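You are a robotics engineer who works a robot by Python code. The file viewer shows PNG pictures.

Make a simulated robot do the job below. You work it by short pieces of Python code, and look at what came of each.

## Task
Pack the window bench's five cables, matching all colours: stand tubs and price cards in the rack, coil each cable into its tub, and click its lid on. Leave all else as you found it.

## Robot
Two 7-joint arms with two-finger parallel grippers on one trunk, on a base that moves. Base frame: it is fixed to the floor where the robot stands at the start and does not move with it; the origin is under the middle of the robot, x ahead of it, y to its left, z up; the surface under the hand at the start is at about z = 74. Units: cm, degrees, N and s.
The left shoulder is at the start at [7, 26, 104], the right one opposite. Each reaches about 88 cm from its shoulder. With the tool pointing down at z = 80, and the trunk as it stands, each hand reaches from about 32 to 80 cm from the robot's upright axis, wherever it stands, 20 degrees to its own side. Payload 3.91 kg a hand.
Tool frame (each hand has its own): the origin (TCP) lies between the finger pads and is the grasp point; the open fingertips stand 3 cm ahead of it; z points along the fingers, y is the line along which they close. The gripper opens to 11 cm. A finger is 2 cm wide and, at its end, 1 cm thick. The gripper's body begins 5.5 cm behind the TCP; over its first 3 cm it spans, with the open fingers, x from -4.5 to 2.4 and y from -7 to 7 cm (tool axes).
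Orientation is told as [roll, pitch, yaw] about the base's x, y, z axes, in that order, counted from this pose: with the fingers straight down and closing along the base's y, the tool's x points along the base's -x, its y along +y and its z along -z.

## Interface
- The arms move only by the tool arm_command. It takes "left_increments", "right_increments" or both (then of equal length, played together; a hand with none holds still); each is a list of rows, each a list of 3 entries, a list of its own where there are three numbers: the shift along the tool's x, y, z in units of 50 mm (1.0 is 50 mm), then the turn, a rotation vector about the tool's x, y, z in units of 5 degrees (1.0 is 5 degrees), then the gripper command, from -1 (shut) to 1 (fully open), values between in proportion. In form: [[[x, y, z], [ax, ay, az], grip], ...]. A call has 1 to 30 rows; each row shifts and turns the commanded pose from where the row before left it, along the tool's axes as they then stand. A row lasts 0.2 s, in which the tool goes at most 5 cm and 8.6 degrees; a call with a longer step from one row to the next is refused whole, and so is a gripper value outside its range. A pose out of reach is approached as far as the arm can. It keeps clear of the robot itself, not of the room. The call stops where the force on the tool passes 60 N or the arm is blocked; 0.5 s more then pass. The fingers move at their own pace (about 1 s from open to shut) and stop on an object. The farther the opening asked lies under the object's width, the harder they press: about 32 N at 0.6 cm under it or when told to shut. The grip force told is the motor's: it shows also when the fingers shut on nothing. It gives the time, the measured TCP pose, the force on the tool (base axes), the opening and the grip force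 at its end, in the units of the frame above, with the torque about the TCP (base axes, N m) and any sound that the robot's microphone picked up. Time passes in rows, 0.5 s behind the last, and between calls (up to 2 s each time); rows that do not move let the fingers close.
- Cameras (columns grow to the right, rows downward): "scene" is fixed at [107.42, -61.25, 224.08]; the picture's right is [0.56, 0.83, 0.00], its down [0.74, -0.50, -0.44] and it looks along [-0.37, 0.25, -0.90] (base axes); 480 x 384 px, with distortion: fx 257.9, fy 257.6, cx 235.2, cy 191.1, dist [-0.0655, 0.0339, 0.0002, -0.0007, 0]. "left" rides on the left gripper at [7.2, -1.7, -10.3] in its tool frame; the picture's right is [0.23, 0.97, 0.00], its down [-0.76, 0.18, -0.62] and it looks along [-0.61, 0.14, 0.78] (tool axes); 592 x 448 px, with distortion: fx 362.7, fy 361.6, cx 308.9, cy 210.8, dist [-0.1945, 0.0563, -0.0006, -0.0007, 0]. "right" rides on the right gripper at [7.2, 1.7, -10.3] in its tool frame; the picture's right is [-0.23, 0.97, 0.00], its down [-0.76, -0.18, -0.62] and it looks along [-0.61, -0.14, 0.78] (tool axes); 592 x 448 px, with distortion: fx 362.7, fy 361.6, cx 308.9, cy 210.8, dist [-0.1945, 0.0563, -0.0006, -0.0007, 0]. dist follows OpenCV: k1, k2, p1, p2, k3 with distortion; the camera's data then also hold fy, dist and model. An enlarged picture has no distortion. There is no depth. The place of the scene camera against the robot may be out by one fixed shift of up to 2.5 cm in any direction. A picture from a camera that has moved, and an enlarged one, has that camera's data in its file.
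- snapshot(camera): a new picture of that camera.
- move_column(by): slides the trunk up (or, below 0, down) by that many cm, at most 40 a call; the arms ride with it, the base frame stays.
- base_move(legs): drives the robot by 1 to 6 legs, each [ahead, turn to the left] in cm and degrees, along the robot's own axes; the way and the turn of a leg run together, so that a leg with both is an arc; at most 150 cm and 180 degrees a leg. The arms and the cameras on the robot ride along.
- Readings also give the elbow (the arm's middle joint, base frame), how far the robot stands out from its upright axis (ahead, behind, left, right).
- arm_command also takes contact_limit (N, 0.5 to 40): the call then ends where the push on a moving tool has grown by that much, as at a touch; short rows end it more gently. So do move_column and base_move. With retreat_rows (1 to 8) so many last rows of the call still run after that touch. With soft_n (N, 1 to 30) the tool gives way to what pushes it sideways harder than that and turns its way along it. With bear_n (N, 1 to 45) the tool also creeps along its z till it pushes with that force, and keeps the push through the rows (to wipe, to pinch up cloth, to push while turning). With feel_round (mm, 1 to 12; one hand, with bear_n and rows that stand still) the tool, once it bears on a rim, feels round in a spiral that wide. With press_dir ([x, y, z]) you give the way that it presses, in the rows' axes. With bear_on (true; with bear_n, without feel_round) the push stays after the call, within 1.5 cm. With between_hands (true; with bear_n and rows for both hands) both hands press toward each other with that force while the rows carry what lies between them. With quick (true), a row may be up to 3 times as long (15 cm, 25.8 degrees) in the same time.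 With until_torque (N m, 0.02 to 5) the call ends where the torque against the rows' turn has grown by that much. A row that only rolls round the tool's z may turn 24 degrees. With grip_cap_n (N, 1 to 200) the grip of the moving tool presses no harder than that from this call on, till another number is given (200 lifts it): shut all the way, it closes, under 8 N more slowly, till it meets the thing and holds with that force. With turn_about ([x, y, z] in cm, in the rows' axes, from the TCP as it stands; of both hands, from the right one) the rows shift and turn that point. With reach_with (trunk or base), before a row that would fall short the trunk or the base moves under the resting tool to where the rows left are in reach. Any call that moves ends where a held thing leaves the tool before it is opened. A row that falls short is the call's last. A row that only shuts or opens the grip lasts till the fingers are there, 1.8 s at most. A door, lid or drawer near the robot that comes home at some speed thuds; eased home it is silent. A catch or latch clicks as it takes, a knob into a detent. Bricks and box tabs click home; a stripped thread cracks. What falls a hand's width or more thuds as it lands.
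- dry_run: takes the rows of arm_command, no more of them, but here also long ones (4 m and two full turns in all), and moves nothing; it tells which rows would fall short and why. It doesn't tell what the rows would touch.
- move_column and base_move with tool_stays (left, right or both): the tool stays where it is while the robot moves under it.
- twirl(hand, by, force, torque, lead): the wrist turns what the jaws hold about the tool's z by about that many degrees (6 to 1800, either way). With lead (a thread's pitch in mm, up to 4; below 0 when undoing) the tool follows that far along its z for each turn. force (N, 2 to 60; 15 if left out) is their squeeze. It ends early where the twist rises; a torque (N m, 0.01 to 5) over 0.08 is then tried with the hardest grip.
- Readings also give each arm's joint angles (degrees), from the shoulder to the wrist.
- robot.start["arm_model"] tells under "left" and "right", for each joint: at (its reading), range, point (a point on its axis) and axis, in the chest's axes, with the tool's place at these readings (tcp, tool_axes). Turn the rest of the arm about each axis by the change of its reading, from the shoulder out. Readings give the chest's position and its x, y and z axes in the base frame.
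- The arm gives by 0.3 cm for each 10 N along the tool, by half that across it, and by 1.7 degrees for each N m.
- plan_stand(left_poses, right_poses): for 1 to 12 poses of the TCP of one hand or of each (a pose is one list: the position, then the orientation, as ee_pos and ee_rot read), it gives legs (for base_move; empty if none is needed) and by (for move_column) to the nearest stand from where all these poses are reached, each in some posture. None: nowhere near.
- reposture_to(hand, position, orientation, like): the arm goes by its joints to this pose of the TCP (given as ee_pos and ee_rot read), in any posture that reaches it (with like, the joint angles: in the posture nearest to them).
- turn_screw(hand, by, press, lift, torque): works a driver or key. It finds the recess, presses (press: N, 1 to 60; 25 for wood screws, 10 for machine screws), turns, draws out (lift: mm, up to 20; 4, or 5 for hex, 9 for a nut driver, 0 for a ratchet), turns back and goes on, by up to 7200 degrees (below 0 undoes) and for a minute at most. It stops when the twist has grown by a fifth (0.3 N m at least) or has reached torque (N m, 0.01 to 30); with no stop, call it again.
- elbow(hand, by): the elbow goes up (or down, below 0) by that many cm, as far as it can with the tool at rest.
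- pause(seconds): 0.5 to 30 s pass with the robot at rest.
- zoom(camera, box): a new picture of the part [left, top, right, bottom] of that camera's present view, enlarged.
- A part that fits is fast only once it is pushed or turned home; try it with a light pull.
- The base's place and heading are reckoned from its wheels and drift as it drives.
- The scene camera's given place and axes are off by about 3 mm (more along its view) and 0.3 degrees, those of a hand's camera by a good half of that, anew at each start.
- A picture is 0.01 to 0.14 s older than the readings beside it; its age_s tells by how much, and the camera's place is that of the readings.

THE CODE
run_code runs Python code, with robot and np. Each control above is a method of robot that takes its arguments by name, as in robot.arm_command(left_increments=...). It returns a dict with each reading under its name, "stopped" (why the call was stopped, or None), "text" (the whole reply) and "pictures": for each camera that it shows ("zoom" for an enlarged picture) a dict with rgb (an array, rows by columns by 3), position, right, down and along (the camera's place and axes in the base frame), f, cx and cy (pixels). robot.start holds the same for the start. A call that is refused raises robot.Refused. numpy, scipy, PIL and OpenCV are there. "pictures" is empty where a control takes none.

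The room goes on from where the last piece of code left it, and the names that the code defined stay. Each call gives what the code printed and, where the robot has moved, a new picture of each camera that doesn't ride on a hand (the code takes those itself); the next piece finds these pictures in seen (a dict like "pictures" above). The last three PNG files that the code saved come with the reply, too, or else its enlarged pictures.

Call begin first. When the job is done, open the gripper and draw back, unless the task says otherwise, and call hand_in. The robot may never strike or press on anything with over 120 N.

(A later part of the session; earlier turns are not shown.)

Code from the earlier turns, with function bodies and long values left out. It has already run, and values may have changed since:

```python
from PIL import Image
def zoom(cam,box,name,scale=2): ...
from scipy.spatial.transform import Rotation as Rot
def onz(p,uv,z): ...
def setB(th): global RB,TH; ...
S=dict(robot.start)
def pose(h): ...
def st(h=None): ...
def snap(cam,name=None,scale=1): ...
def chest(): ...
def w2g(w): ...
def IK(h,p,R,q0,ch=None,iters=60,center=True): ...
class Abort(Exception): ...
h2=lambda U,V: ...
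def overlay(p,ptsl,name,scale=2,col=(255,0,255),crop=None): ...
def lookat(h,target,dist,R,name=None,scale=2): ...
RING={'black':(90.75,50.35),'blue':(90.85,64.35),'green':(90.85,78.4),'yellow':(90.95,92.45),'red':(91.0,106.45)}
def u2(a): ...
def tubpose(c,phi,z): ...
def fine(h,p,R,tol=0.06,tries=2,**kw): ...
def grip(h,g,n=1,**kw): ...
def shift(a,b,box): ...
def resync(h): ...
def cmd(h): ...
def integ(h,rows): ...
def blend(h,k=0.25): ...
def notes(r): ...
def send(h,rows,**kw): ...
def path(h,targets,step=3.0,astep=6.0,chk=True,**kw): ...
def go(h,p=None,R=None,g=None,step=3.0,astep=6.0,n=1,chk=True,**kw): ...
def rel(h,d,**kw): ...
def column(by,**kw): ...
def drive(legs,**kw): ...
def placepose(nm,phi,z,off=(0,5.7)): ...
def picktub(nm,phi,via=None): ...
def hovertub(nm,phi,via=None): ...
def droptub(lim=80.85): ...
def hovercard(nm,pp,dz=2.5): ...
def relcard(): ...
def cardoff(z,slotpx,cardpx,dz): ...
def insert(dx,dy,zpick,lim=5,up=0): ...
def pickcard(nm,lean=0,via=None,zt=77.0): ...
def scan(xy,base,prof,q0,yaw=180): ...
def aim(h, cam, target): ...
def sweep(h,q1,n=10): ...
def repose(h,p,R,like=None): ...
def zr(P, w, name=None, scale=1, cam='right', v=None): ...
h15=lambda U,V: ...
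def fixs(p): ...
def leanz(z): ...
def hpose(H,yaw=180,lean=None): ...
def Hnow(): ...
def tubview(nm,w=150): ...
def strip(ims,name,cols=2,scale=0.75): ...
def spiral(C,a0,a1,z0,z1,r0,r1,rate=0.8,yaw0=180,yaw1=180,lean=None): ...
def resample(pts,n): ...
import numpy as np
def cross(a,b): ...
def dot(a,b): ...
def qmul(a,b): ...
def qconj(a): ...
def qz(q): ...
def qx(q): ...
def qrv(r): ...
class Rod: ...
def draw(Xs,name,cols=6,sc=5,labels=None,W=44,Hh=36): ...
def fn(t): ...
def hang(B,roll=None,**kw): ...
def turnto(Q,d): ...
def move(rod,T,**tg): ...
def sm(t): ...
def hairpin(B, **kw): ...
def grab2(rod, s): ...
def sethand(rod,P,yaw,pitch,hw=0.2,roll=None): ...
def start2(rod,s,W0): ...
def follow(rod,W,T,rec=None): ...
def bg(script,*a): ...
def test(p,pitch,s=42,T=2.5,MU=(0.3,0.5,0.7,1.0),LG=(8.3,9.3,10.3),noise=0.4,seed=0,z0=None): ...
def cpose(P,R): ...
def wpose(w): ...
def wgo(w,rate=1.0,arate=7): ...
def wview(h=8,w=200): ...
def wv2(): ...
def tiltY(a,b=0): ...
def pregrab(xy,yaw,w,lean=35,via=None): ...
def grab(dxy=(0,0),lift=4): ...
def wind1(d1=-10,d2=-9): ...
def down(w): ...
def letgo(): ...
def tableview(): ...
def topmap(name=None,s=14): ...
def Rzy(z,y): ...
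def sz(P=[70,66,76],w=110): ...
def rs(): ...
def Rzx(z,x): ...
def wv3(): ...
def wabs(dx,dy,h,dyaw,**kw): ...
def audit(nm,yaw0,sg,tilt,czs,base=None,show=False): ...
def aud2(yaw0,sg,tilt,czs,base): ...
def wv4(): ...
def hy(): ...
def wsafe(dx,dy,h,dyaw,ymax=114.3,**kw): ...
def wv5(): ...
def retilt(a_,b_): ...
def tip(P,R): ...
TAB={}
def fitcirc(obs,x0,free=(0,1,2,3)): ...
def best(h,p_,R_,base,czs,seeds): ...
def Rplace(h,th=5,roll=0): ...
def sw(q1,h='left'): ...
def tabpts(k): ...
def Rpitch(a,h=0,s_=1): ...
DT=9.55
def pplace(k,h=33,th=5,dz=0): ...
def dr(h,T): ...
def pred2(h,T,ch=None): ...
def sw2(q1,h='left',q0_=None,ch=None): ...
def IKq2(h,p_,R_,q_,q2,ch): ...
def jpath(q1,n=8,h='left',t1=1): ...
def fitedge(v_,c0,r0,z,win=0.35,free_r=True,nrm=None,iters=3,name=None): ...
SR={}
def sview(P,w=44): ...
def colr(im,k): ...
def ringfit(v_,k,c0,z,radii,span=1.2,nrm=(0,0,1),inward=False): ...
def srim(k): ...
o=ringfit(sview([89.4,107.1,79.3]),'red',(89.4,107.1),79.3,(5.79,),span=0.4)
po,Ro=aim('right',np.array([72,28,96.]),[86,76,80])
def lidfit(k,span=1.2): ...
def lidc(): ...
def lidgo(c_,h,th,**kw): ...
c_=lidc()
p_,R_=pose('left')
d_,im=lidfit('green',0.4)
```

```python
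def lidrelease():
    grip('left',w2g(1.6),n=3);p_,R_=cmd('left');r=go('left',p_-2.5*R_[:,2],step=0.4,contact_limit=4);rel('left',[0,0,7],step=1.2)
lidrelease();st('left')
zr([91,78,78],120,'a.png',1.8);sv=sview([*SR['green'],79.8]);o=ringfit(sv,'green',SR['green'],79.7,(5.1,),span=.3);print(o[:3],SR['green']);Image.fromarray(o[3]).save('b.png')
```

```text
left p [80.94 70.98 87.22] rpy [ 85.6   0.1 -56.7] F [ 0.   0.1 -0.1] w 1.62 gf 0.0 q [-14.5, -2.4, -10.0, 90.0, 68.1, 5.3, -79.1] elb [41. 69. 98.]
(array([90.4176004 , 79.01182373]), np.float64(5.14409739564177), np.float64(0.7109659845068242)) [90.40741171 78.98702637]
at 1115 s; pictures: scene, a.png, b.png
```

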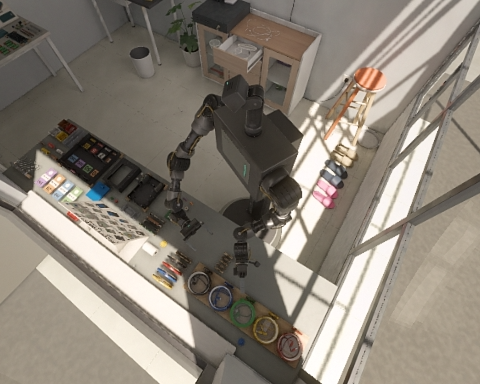

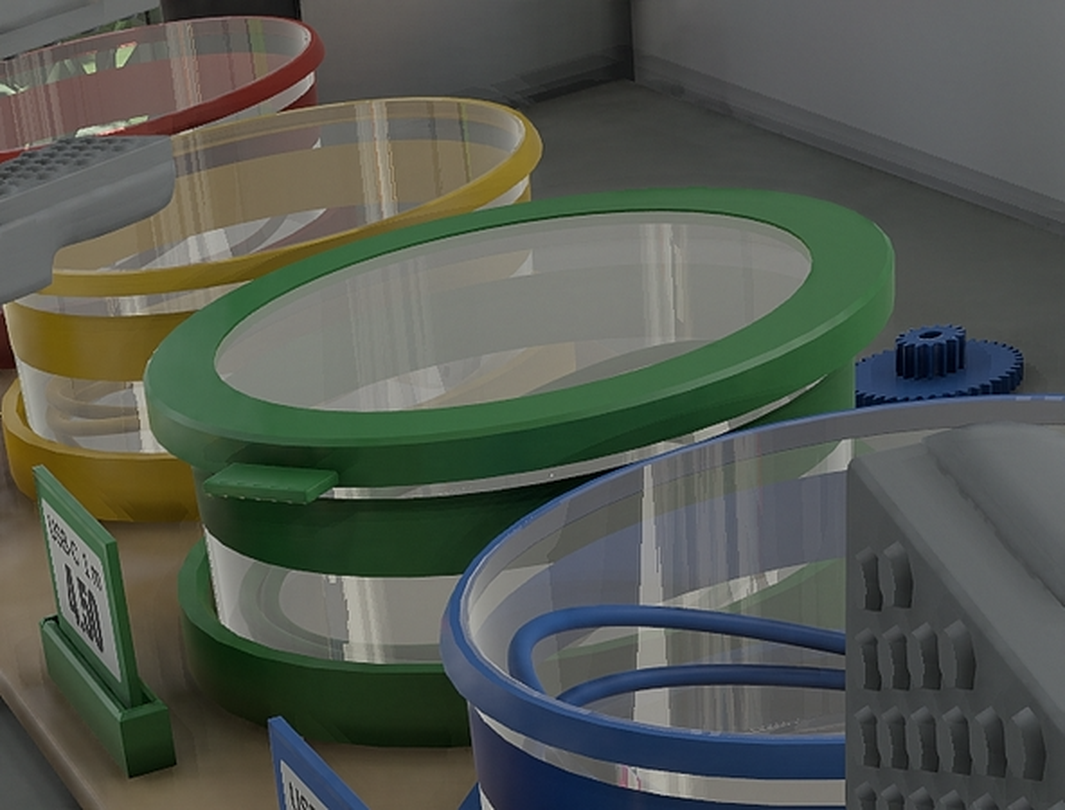

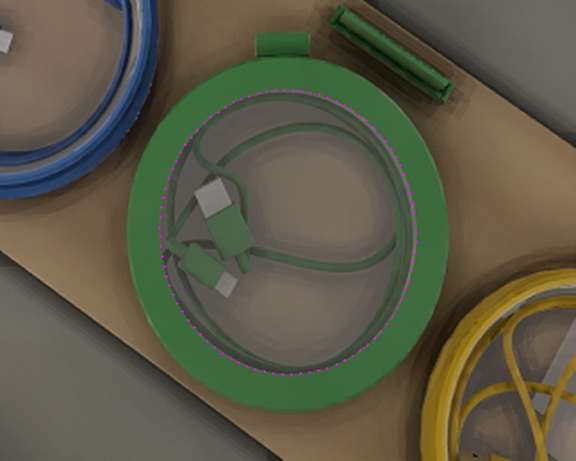

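```python
CEN={'green':np.array([91.28,77.68])}
def cpt(R_):
    return np.array([0,-1.0*np.sign(R_[2,1]),3.1])
def touch(xy,R_,F=2.5,z0=80.8,z1=78.6,step=0.1):
    o_=R_@cpt(R_)
    go('left',np.r_[xy,z0]-o_,R_,-1,step=0.8,n=2)
    r=go('left',np.r_[xy,z1]-o_,R_,-1,step=step,contact_limit=F);p_,Rr=pose('left');z_=(p_+Rr@cpt(Rr))[2]
    print('touch',np.round(xy,1),'limit',F,'z %.2f'%z_,'F',np.round(RB.T@np.array(S['left_ft_force']),1));return z_
Rq=Rpitch(42,25);o_=Rq@cpt(Rq)
T=[(np.array([86,74,92.]),Rpitch(62,30),-1),(np.r_[CEN['green'],84]-o_,Rq,-1)];print(dr('left',T))
path('left',T,step=1.5,astep=5,chk=False);st('left')
touch(CEN['green'],Rq);touch(CEN['green'],Rq,25);touch(CEN['green'],Rq)
zr([91,78,78],120,'a.png',1.8);
```

```text
(6, 'every row is in reach')
left p [90.05 76.91 86.91] rpy [ 42.2  -0.1 -64.9] F [ 0.5  0.  -1. ] w 0.01 gf 24.1 q [-8.8, 11.5, 8.6, 105.4, 37.9, -62.2, -82.6] elb [49. 77. 99.]
  >> stopped in row 9 (left hand): the force on the tool changed by as much as was asked; the commanded pose now lies on the row's line, as far along as the tool got
  STOPPED stopped in row 9 (left hand): the force on the tool changed by as much as was asked; the commanded pose now lies on the row's line, as far along as the tool got
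touch [91.3 77.7] limit 2.5 z 80.21 F [-0.4  0.3  0.2]
  >> stopped in row 22 (left hand): the force on the tool changed by as much as was asked; the commanded pose now lies on the row's line, as far along as the tool got
  STOPPED stopped in row 22 (left hand): the force on the tool changed by as much as was asked; the commanded pose now lies on the row's line, as far along as the tool got
touch [91.3 77.7] limit 25 z 80.14 F [-1.  1.  8.]
  >> stopped in row 5 (left hand): the force on the tool changed by as much as was asked; the commanded pose now lies on the row's line, as far along as the tool got
  STOPPED stopped in row 5 (left hand): the force on the tool changed by as much as was asked; the commanded pose now lies on the row's line, as far along as the tool got
touch [91.3 77.7] limit 2.5 z 80.23 F [ 0.8 -0.7  1.6]
at 1129 s; pictures: scene, a.png
```

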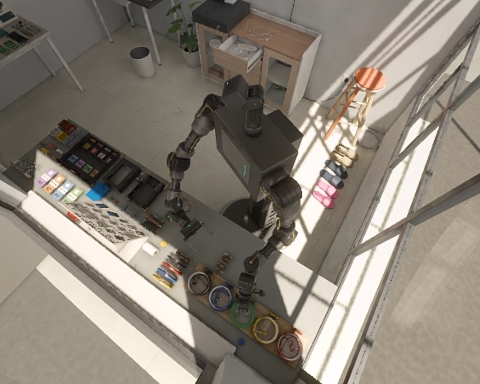

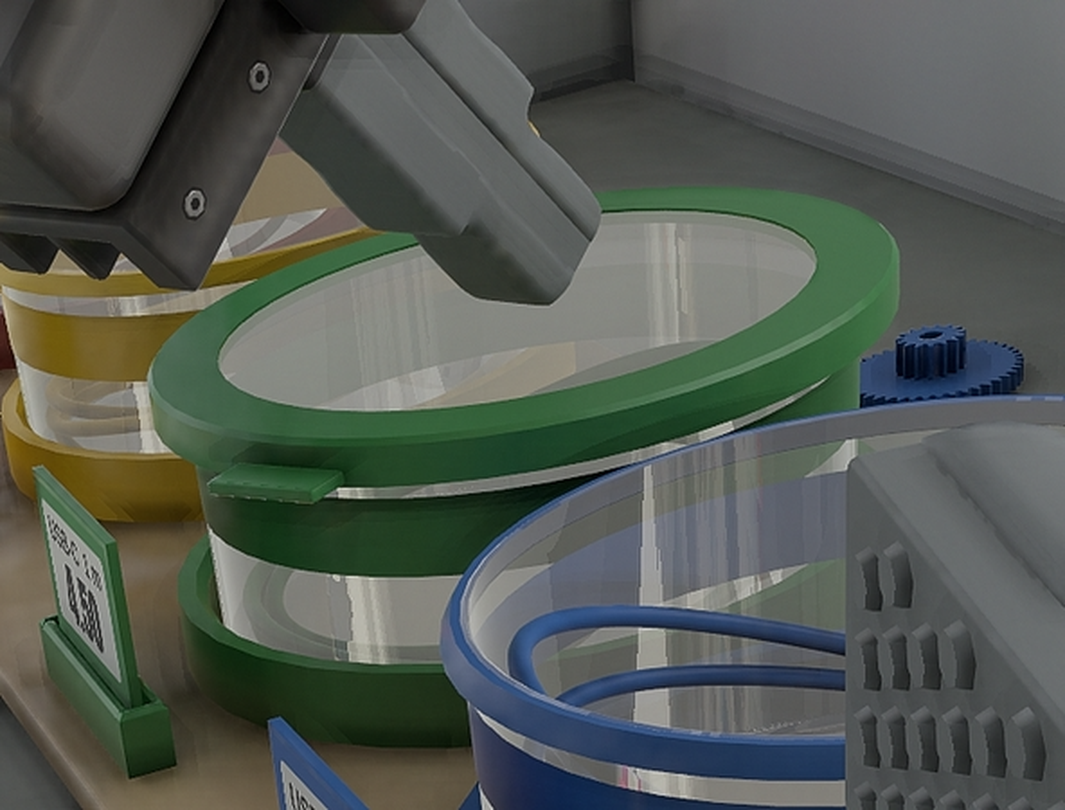

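```python
c_=CEN['green']
for a_ in(25,115,295):
    touch(c_+5.6*u2(a_),Rq,2.5,z0=81.0,z1=79.0,step=0.08)
rel('left',[0,0,1.5]);touch(c_+3.5*u2(205),Rq,2.5,z0=81.0,z1=79.0,step=0.08)
rel('left',[0,0,2]);cy=c_+[0.2,14.05]
go('left',np.r_[cy+5.95*u2(25),82]-Rq@cpt(Rq),Rq,step=1.2)
touch(cy+5.95*u2(25),Rq,2.0,z0=81.0,z1=79.0,step=0.08);zr([94,93,79],90,'a.png',1.5);rel('left',[0,0,3]);
```

```text
>> stopped in row 14 (left hand): the force on the tool changed by as much as was asked; the commanded pose now lies on the row's line, as far along as the tool got
  STOPPED stopped in row 14 (left hand): the force on the tool changed by as much as was asked; the commanded pose now lies on the row's line, as far along as the tool got
touch [96.4 80. ] limit 2.5 z 80.20 F [1.  0.8 1.4]
  >> stopped in row 14 (left hand): the force on the tool changed by as much as was asked; the commanded pose now lies on the row's line, as far along as the tool got
  STOPPED stopped in row 14 (left hand): the force on the tool changed by as much as was asked; the commanded pose now lies on the row's line, as far along as the tool got
touch [88.9 82.8] limit 2.5 z 80.14 F [-0.1  0.4  2.3]
  >> stopped in row 14 (left hand): the force on the tool changed by as much as was asked; the commanded pose now lies on the row's line, as far along as the tool got
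  STOPPED stopped in row 14 (left hand): the force on the tool changed by as much as was asked; the commanded pose now lies on the row's line, as far along as the tool got
touch [93.6 72.6] limit 2.5 z 80.13 F [0.5 0.8 1.3]
  >> stopped in row 14 (left hand): the force on the tool changed by as much as was asked; the commanded pose now lies on the row's line, as far along as the tool got
  STOPPED stopped in row 14 (left hand): the force on the tool changed by as much as was asked; the commanded pose now lies on the row's line, as far along as the tool got
touch [88.1 76.2] limit 2.5 z 80.22 F [-0.2  0.2  1.3]
  >> stopped in row 23 (left hand): the force on the tool changed by as much as was asked; the commanded pose now lies on the row's line, as far along as the tool got
  STOPPED stopped in row 23 (left hand): the force on the tool changed by as much as was asked; the commanded pose now lies on the row's line, as far along as the tool got
touch [96.9 94.2] limit 2.0 z 79.38 F [-0.1  0.4  0.7]
at 1164 s; pictures: scene, a.png
```

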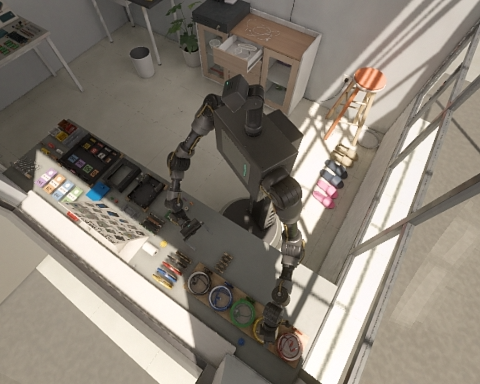

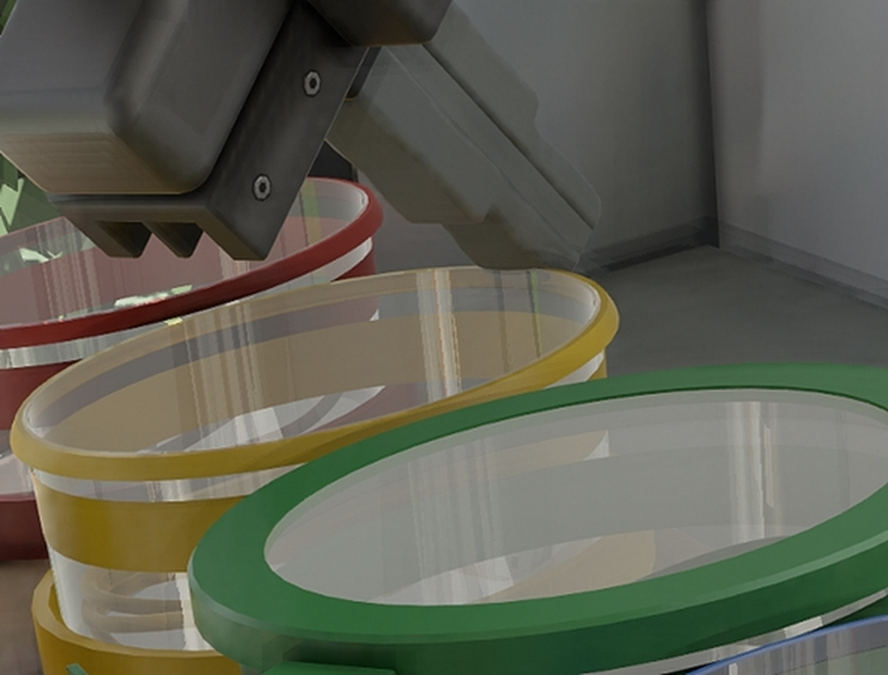

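```python
Rl=Rplace(33.3,4.2);pl=np.array([83.32,72.46,79.9])
T=[(np.array([88,78,90.]),Rpitch(62,30),w2g(1.6)),(pl-2.5*Rl[:,2]+[0,0,6],Rl,w2g(1.6))];print(dr('left',T))
path('left',T,step=1.5,astep=5,chk=False)
go('left',pl-2.5*Rl[:,2],Rl,step=0.6,contact_limit=3);go('left',pl-0.25*Rl[:,2],Rl,step=0.4,contact_limit=3);st('left')
def lz(): return robot.zoom(camera='left',box=[130,0,400,204])['pictures']['zoom']['rgb']
ims=[zr([88,77,78],110)['rgb'],lz()]
rel('left',[0,0,1.2],step=0.15,contact_limit=4);st('left');ims+=[zr([88,77,78],110)['rgb'],lz()]
strip(ims,'a.png',2,1.1)
```

```text
(8, 'every row is in reach')
left p [83.04 72.28 79.96] rpy [ 85.7   0.3 -56.7] F [ 0.1 -0.4  0. ] w 1.57 gf 0.1 q [-7.3, -7.5, 5.9, 68.5, 55.6, 18.6, -70.3] elb [44. 65. 98.]
left p [83.15 72.27 81.05] rpy [ 85.6   0.3 -56.7] F [-0.2 -0.2 -0.7] w 1.57 gf 0.3 q [-8.6, -7.3, 4.8, 72.6, 55.8, 16.4, -72.5] elb [44. 65. 98.]
at 1175 s; pictures: scene, a.png
```

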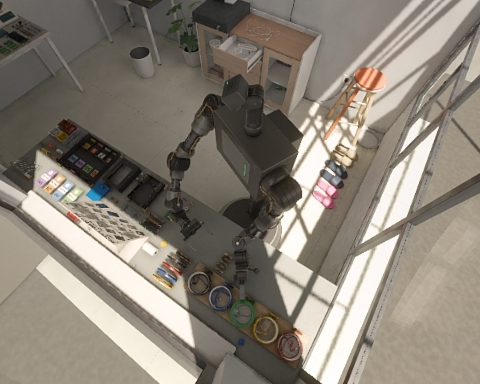

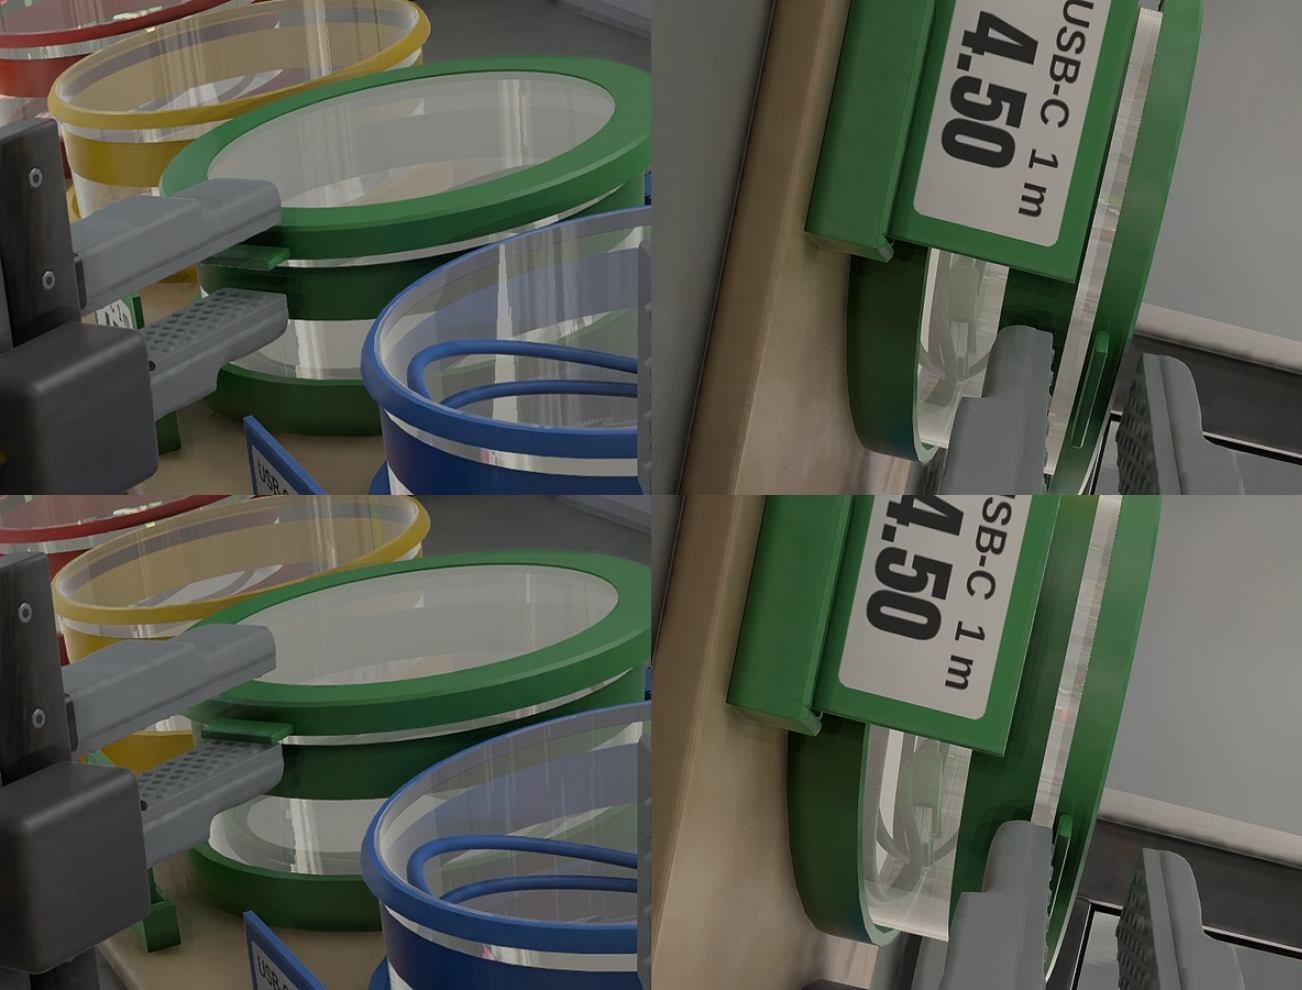

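```python
rel('left',[0,0,-1.15],step=0.15,contact_limit=4);p_,R_=cmd('left');go('left',p_-2.5*R_[:,2],step=0.4,contact_limit=4);rel('left',[0,0,8],step=1.2)
go('left',*pplace('green',28,14,13),step=1.5);st('left');print(chest()[0])
Rp=Rzx([-.04,0,-1],[0,1,0])
qa=IK('left',np.array([TAB['red'][0]-.3,48,97.5]),Rpitch(4),np.array([30,0,-10,80,0,-105,-50.]),center=False);print(np.round(qa[0]),qa[1:]);sw2(qa[0])
T=jpath(qa[0]);print(dr('left',T+[(TAB['red']+[0,0,6.2],Rp,0)]))
```

```text
left p [82.9  73.62 96.12] rpy [ 76.   -0.1 -62. ] F [0.  0.1 0.3] w 1.57 gf 0.1 q [-19.3, -2.9, -0.2, 119.2, 54.6, -17.5, -99.9] elb [39. 70. 99.]
[ 30.74795866  47.50831547 135.97      ]
[  27.    0.    0.   94.   -3. -115.  -63.] (np.float64(1.1165533302000465), np.float64(0.0))
  tcp [83. 74. 96.] lid c [91. 78. 94.] lid zmin 91.6 Xmax 97 hand zmin 91.3 elb [39. 70. 99.]
  tcp [87. 68. 94.] lid c [95. 71. 90.] lid zmin 87.3 Xmax 102 hand zmin 90.1 elb [42. 69. 98.]
  tcp [90. 63. 93.] lid c [98. 64. 88.] lid zmin 83.7 Xmax 104 hand zmin 89.8 elb [46. 68. 98.]
  tcp [92. 58. 92.] lid c [100.  57.  86.] lid zmin 81.1 Xmax 105 hand zmin 90.2 elb [49. 66. 98.]
  tcp [93. 53. 92.] lid c [100.  52.  85.] lid zmin 79.3 Xmax 105 hand zmin 91.3 elb [53. 65. 98.]
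  tcp [94. 50. 92.] lid c [99. 48. 84.] lid zmin 78.5 Xmax 103 hand zmin 93.1 elb [56. 64. 99.]
  tcp [94. 48. 93.] lid c [97. 46. 85.] lid zmin 78.5 Xmax 101 hand zmin 95.5 elb [ 60.  63. 100.]
  tcp [94. 47. 95.] lid c [96. 46. 86.] lid zmin 79.5 Xmax 98 hand zmin 98.6 elb [ 63.  61. 102.]
  tcp [93. 48. 98.] lid c [94. 48. 88.] lid zmin 81.6 Xmax 96 hand zmin 102.4 elb [ 66.  60. 104.]
(20, 'every row is in reach')
at 1182 s; pictures: scene
```

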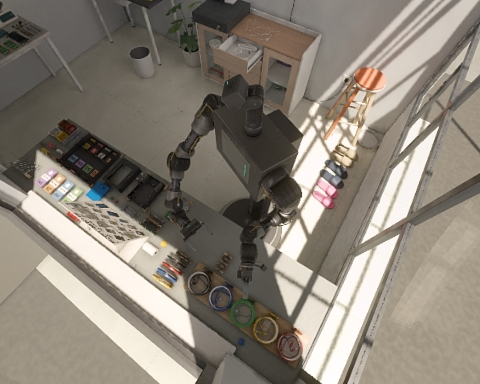

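```python
po,Ro=aim('right',np.array([54,18,104.]),[92,38,85]);go('right',po,Ro,step=2.5)
column(2,tool_stays='right')
def prepick(k,s_=1,T=[]):
    Rp=Rzx([-.04,0,-1],[0,s_,0]);pk=TAB[k]+[-.15,0,2.2]
    T=T+[(pk+[0.16,0,4],Rp,w2g(2.2)),(pk+[0.05,0,1.4],Rp,w2g(2.2),4)];print(dr('left',T))
    path('left',T,step=1.8,astep=6,chk=False);st('left')
    vl=zr(TAB[k],160,cam='left');overlay(vl,[tabpts(k)],'a.png',scale=1.5);return vl
T=jpath(IK('left',np.array([92,50,98.]),Rpitch(14),np.array([30,0,-10,80,0,-105,-50.]),center=False)[0])
vl=prepick('red',1,T)
```

```text
(21, 'every row is in reach')
left p [93.23 33.35 91.4 ] rpy [ -2.5  -0.  -89.7] F [-0.   0.5  0.5] w 2.19 gf 0.1 q [39.4, -9.0, -11.3, 54.3, 16.4, -96.8, -66.6] elb [ 69.  51. 111.]
at 1194 s; pictures: scene, a.png
```

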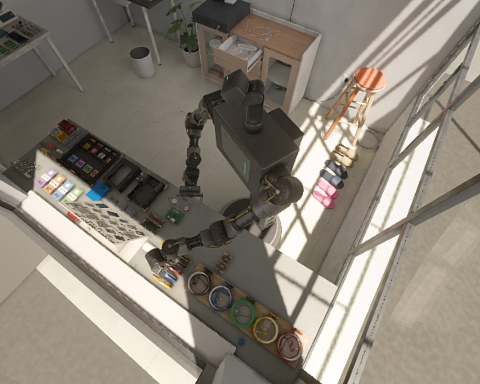

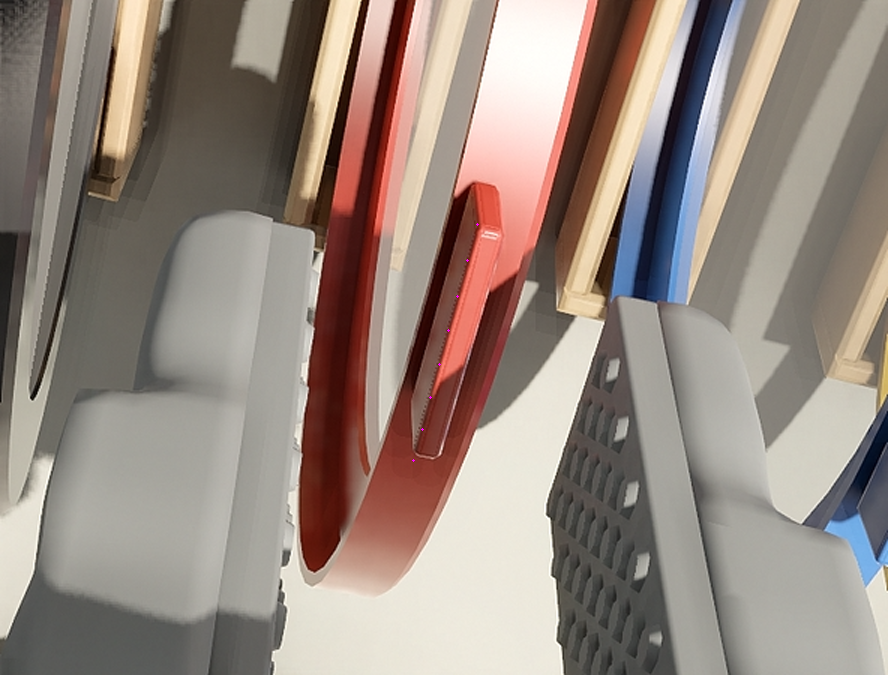

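```python
def pick(k,vl,px,s_=1):
    Rp=Rzx([-.04,0,-1],[0,s_,0]);tp=onz(vl,np.array(px)/1.5,TAB[k][2]);m=tp.mean(0);print('tab',np.round(tp,2))
    go('left',[m[0]+0.07,m[1],91.2],Rp,w2g(1.0),step=0.5,n=4)
    r=rel('left',[-0.07,0,-1.6],step=0.15,contact_limit=2.5);st('left')
    z_=pose('left')[0][2]
    if not r['stopped'] or z_>90.5: raise Abort('touch not as expected')
    rel('left',[0,0,0.05]);grip('left',-1,n=2,grip_cap_n=32);st('left')
    r=rel('left',[0.1,0,4],step=0.5,contact_limit=6);st('left')
    zr([TAB[k][0],33,88],200,'a.png',1.3);snap('left','b.png',1.2)
pick('red',vl,[(490,234),(428,456)])
```

```text
tab [[93.41 34.2  87.74]
 [93.4  32.13 87.74]]
left p [93.45 33.13 89.61] rpy [ -2.5  -0.1 -90.2] F [0.3 0.5 0.2] w 0.99 gf 0.0 q [40.1, -9.5, -9.9, 49.7, 15.2, -92.7, -66.7] elb [ 69.  51. 111.]
Traceback (most recent call last):
  File "code213", line 10, in <module>
    pick('red',vl,[(490,234),(428,456)])
    ~~~~^^^^^^^^^^^^^^^^^^^^^^^^^^^^^^^^
  File "code213", line 6, in pick
    if not r['stopped'] or z_>90.5: raise Abort('touch not as expected')
                                    ^^^^^^^^^^^^^^^^^^^^^^^^^^^^^^^^^^^^
Abort: touch not as expected
at 1197 s; pictures: scene
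```

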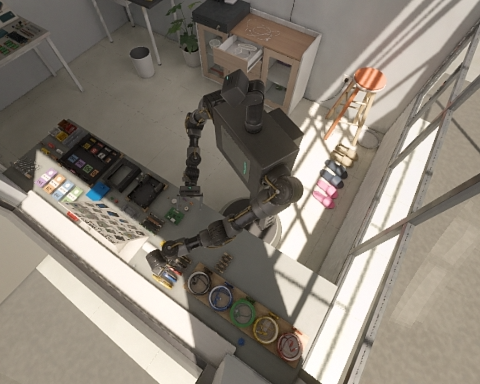

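```python
zr(TAB['red'],160,'a.png',1.4,cam='left');zr(TAB['red'],80,'b.png',1.4);
```

```text
at 1197 s; pictures: a.png, b.png
```

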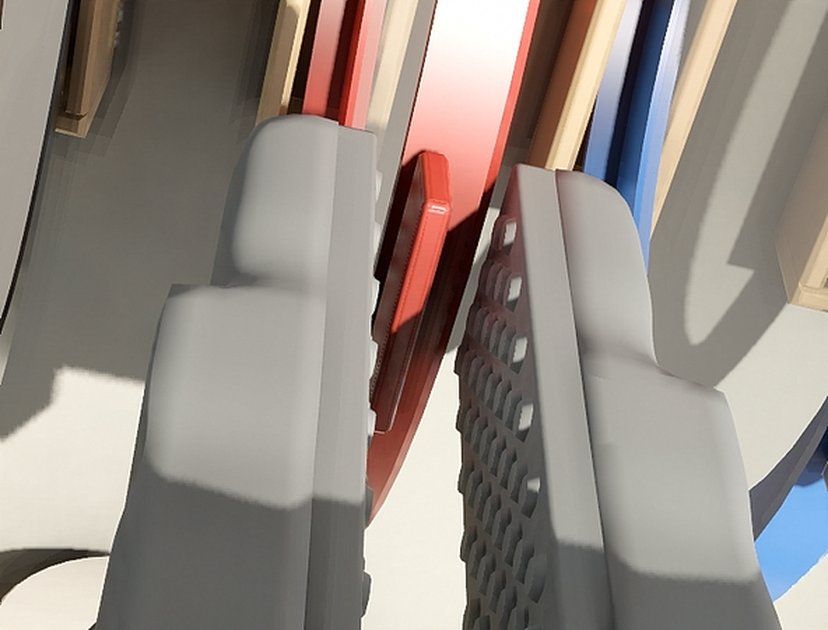

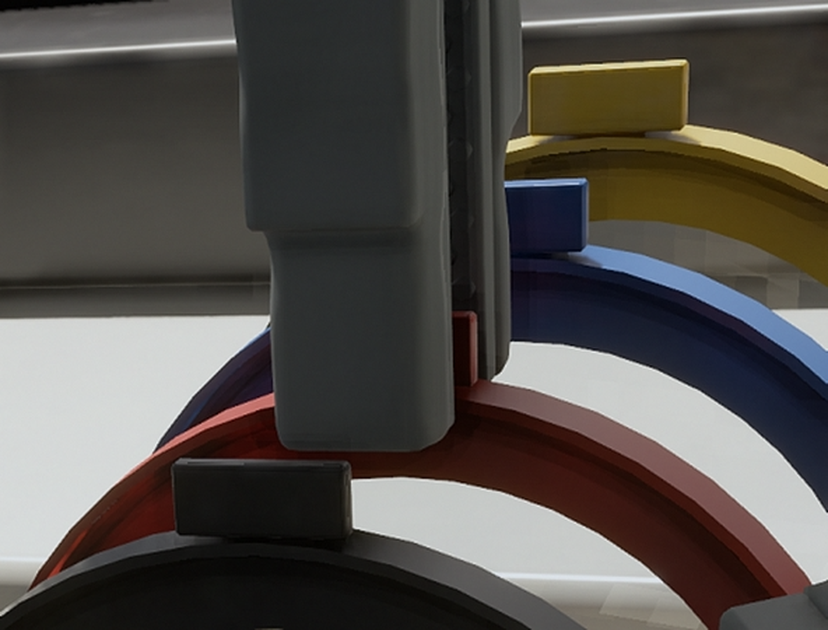

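```python
def pick2(k,x0,y0,s_=1):
    Rp=Rzx([-.04,0,-1],[0,s_,0])
    go('left',[x0,y0,90.55],Rp,step=0.3,n=3);grip('left',w2g(0.68),n=2)
    r=rel('left',[-0.04,0,-1.0],step=0.12,contact_limit=2.5);st('left')
    z_=pose('left')[0][2]
    if not r['stopped'] or z_>90.4: raise Abort('touch not as expected')
    rel('left',[0,0,0.05]);grip('left',-1,n=2,grip_cap_n=32);st('left')
    r=rel('left',[0.1,0,4],step=0.5,contact_limit=6);st('left')
    zr([TAB[k][0],33,88],200,'a.png',1.3);snap('left','b.png',1.2)
pick2('red',93.36,33.16)
```

```text
>> stopped in row 9 (left hand): the force on the tool changed by as much as was asked; the commanded pose now lies on the row's line, as far along as the tool got
  STOPPED stopped in row 9 (left hand): the force on the tool changed by as much as was asked; the commanded pose now lies on the row's line, as far along as the tool got
left p [93.54 33.23 89.8 ] rpy [ -2.4   0.1 -90.1] F [-0.4 -0.2  1.8] w 0.61 gf 0.0 q [40.0, -9.5, -10.1, 50.3, 15.1, -93.3, -66.4] elb [ 69.  51. 111.]
left p [93.41 33.22 89.88] rpy [ -2.4   0.2 -90. ] F [ 0.4 -0.4  1.1] w 0.38 gf 31.9 q [39.8, -9.4, -10.2, 50.7, 15.1, -93.5, -66.4] elb [ 69.  51. 111.]
left p [93.34 33.26 94.04] rpy [ -2.4   0.1 -90. ] F [ 0.1 -0.  -0.6] w 0.38 gf 32.3 q [39.9, -8.5, -12.3, 58.2, 15.6, -101.1, -65.8] elb [ 69.  51. 111.]
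at 1205 s; pictures: scene, a.png, b.png
```

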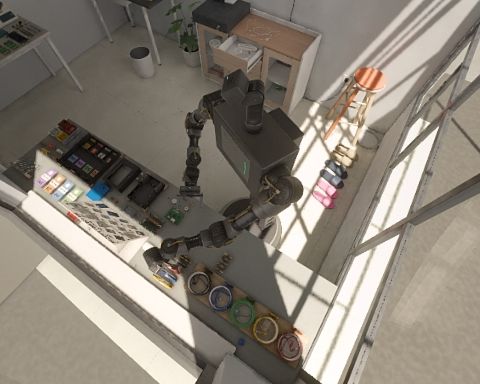

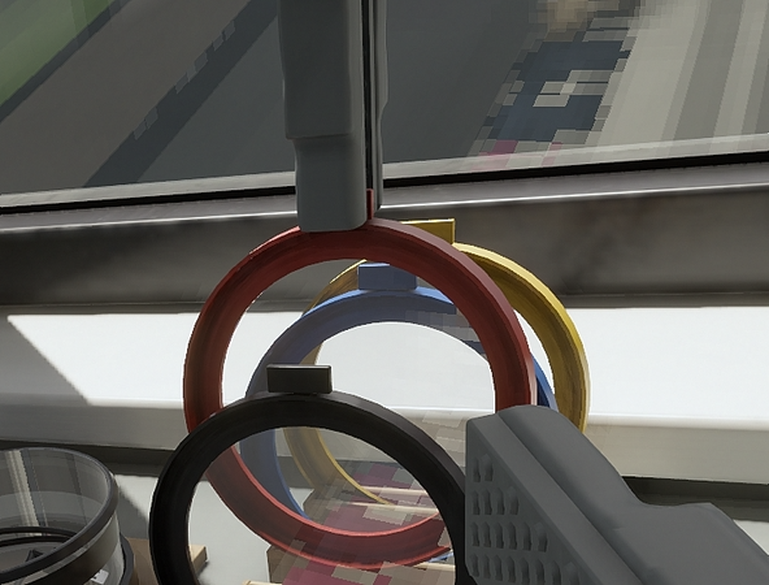

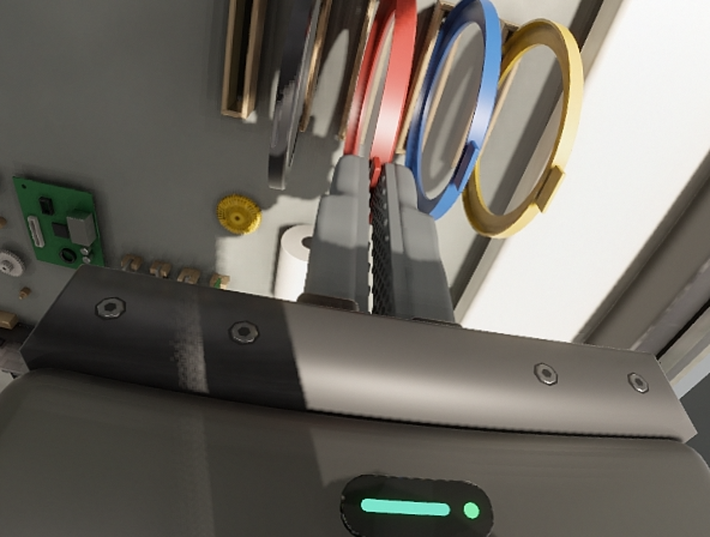

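```python
for k in SR:
    d_=SR[k]-SR['green'];CEN[k]=CEN['green']+Rot.from_euler('z',-3.0,degrees=True).apply([*d_,0])[:2];RING[k]=tuple(CEN[k]);print(k,np.round(CEN[k],2))
x_=pose('left')[0][0]
T=[(np.array([x_-0.3,35,97.8]),Rpitch(2),-1),(np.array([x_-1.0,48,98.5]),Rpitch(9),-1),(np.array([91,57,105.]),Rpitch(40),-1)];print(dr('left',T))
path('left',T,step=1.5,astep=5,chk=False);st('left')
ch=chest();pq,Rq=pplace('red',28,14,13)
qg,e=IKq2('left',pq,Rq,[-23,16,23,90,36,-10,-70],14,ch);print(np.round(qg),e);sw2(qg);T=jpath(qg);print(dr('left',T))
```

```text
black [90.97 49.66]
blue [90.92 63.66]
yellow [91.51 91.82]
red [ 91.81 105.78]
green [91.28 77.68]
(8, 'every row is in reach')
left p [ 90.8   56.9  105.05] rpy [ 39.8  -0.1 -90.2] F [-0.   0.2  1.1] w 0.38 gf 32.5 q [11.1, 30.2, -22.2, 125.8, 12.0, -97.9, -49.3] elb [ 64.  81. 106.]
[-31.  14.  39. 102.  12. -17. -59.] 0.0
  tcp [ 91.  57. 105.] lid c [97. 57. 98.] lid zmin 92.2 Xmax 102 hand zmin 105.1 elb [ 64.  81. 106.]
  tcp [ 93.  59. 103.] lid c [99. 59. 96.] lid zmin 91.3 Xmax 104 hand zmin 102.9 elb [ 61.  81. 105.]
  tcp [ 95.  63. 102.] lid c [102.  63.  95.] lid zmin 90.4 Xmax 107 hand zmin 100.5 elb [ 58.  82. 104.]
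  tcp [ 96.  68. 100.] lid c [103.  68.  94.] lid zmin 89.5 Xmax 108 hand zmin 98.1 elb [ 55.  82. 103.]
  tcp [96. 73. 98.] lid c [103.  74.  93.] lid zmin 88.6 Xmax 109 hand zmin 95.8 elb [ 52.  83. 103.]
  tcp [94. 80. 97.] lid c [103.  82.  92.] lid zmin 88.2 Xmax 108 hand zmin 93.7 elb [ 48.  83. 103.]
  tcp [92. 87. 96.] lid c [100.  90.  92.] lid zmin 88.4 Xmax 106 hand zmin 92.1 elb [ 45.  84. 103.]
  tcp [88. 94. 95.] lid c [97. 98. 92.] lid zmin 89.5 Xmax 103 hand zmin 91.2 elb [ 41.  85. 104.]
  tcp [ 84. 101.  96.] lid c [ 92. 106.  94.] lid zmin 91.6 Xmax 98 hand zmin 91.4 elb [ 38.  85. 105.]
(14, 'every row is in reach')
at 1209 s; pictures: scene
```

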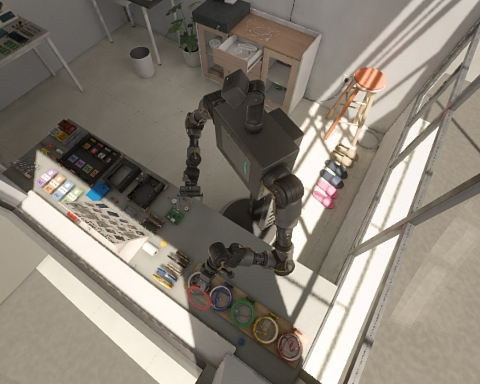

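```python
pg_,Rg_=pplace('green',28,14,13);qg,e=IKq2('left',pg_,Rg_,[-18,5,-9,119,66,-20,-99],5,ch);T=jpath(qg)+[(pq,Rq,-1)];print(dr('left',T))
path('left',T[:-1],step=1.5,astep=5,chk=False);st('left')
print(dr('left',[(pq,Rq,-1),(*pplace('red',33.5,4,0),-1)]))
go('left',pq,Rq,step=1.5,chk=False);st('left')
po,Ro=aim('right',np.array([70,45,100.]),[86,104,80]);print(po,dr('right',[(po,Ro,1)]))
```

```text
(17, 'every row is in reach')
left p [83.01 73.44 95.96] rpy [ 76.1  -0.1 -62.1] F [-0.7 -0.3 -0.1] w 0.38 gf 32.3 q [-18.2, 8.1, -13.3, 113.9, 68.9, -18.5, -92.8] elb [ 42.  76. 101.]
(10, 'every row is in reach')
left p [ 83.45 101.37  96.11] rpy [ 76.1  -0.1 -61.7] F [-0.  -0.1 -0.3] w 0.38 gf 32.1 q [-43.2, 37.6, 9.0, 99.5, 45.5, -24.2, -40.1] elb [ 42.  97. 114.]
[70.2278588  55.89504244 93.51415923] (7, 'every row is in reach')
at 1218 s; pictures: scene
```

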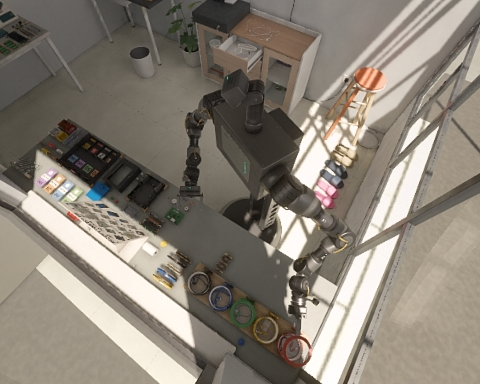

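```python
go('right',po,Ro,step=2.5,chk=False)
ZR=0.5   # hand-frame z minus the z used for the rims in the overhead view
def lidfit(k,span=1.2):
    p_,R_=pose('left');n_=R_[:,1]*np.sign(R_[2,1]);c_=p_+DT*R_[:,2]+0.55*n_
    v_=sview([*SR[k],c_[2]]);o=ringfit(v_,k,SR[k],c_[2]-ZR,(5.13,),span=span,nrm=n_)
    print('lid',np.round(o[0],2),'r %.2f sc %.2f'%o[1:3],'z %.2f'%c_[2],'tub-lid',np.round(SR[k]-o[0],2));return Rot.from_euler('z',-3.0,degrees=True).apply([*(SR[k]-o[0]),0])[:2],o[3]
def hover(k,h):
    lidgo([*CEN[k],82.5],h,4,step=0.9,astep=2.5,n=3);st('left')
    d_,im=lidfit(k);c_=lidc();c_[:2]+=d_;c_[2]=80.8
    lidgo(c_,h,4,step=0.4,n=4,contact_limit=2.5)
    for i in range(4):
        d_,im=lidfit(k,0.4)
        if np.linalg.norm(d_)<0.07: break
        rel('left',[*d_,0],n=3)
    st('left');Image.fromarray(im).resize((720,576)).save('a.png');zr([CEN[k][0]-4,CEN[k][1]-2*np.sign(h),78],170,'b.png',1.4);zoom('left',[130,0,450,242],'c.png',1.2)
hover('red',33.5)
```

```text
left p [ 83.71 100.66  82.96] rpy [ 86.1  -0.1 -56.5] F [ 0.  -1.3 -0.4] w 0.38 gf 31.5 q [-17.4, 22.9, 2.3, 56.7, 53.2, 5.5, -36.0] elb [ 47.  85. 104.]
lid [ 89.74 107.18] r 5.08 sc 0.72 z 82.86 tub-lid [-0.27 -0.1 ]
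lid [ 89.52 107.08] r 5.09 sc 0.74 z 81.43 tub-lid [-0.05 -0.  ]
left p [ 83.54 100.46  81.53] rpy [ 86.1  -0.1 -56.5] F [-0.6 -0.1  0.3] w 0.38 gf 32.5 q [-14.7, 21.6, 2.8, 50.4, 53.1, 9.5, -34.2] elb [ 49.  83. 103.]
at 1227 s; pictures: scene, a.png, b.png, c.png
```

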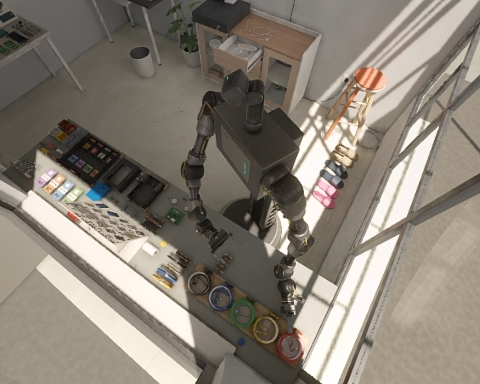

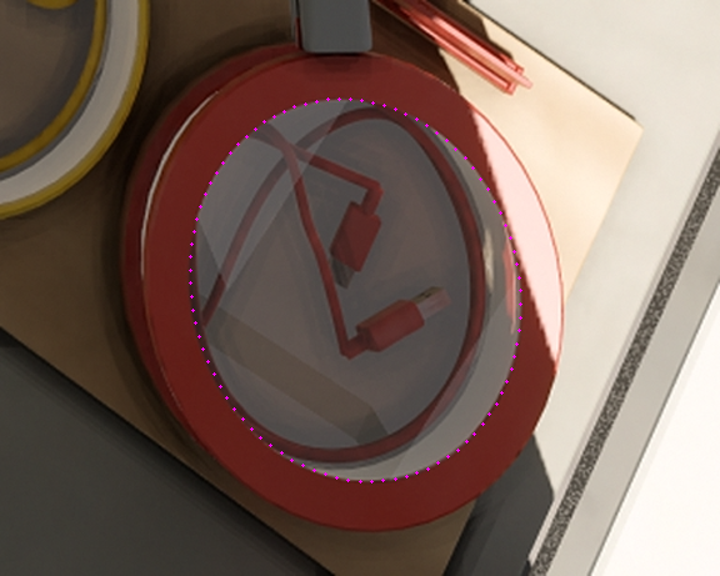

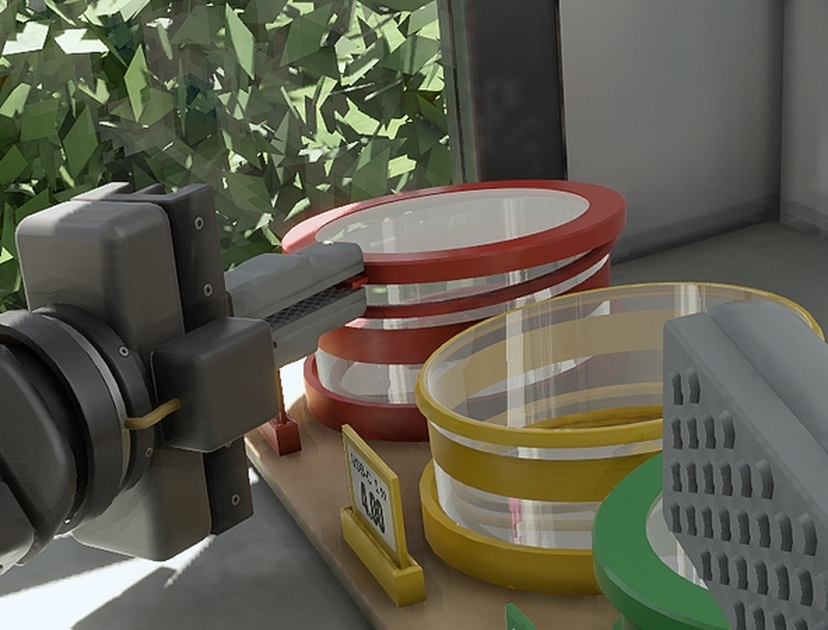

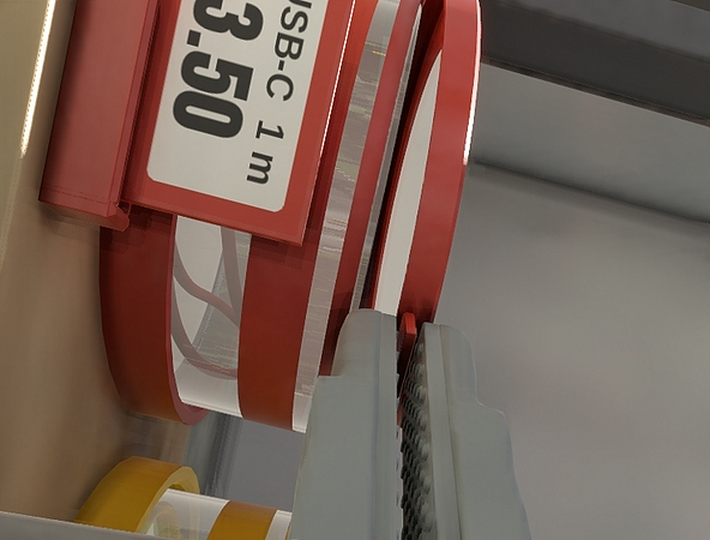

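```python
def seat(k):
    r=rel('left',[0,0,-1.9],step=0.1,contact_limit=2.5);st('left');p_,R_=pose('left');print('centre',np.round(p_+DT*R_[:,2],2))
    d_,im=lidfit(k,0.4);Image.fromarray(im).resize((720,576)).save('a.png')
    zr([CEN[k][0]-4,CEN[k][1],78],170,'b.png',1.4);zoom('left',[130,0,450,242],'c.png',1.2)
seat('red')
```

```text
>> heard: snap | stopped in row 18 (left hand): the force on the tool changed by as much as was asked; the commanded pose now lies on the row's line, as far along as the tool got
  STOPPED stopped in row 18 (left hand): the force on the tool changed by as much as was asked; the commanded pose now lies on the row's line, as far along as the tool got
left p [ 83.63 100.45  79.93] rpy [ 85.9   0.  -56.5] F [0.5 0.4 1. ] w 0.38 gf 31.9 q [-11.3, 20.6, 3.9, 43.4, 52.5, 13.6, -32.5] elb [ 50.  82. 103.]
centre [ 91.57 105.71  79.25]
lid [ 89.55 107.31] r 5.18 sc 0.78 z 79.80 tub-lid [-0.09 -0.23]
at 1231 s; pictures: scene, a.png, b.png, c.png
```

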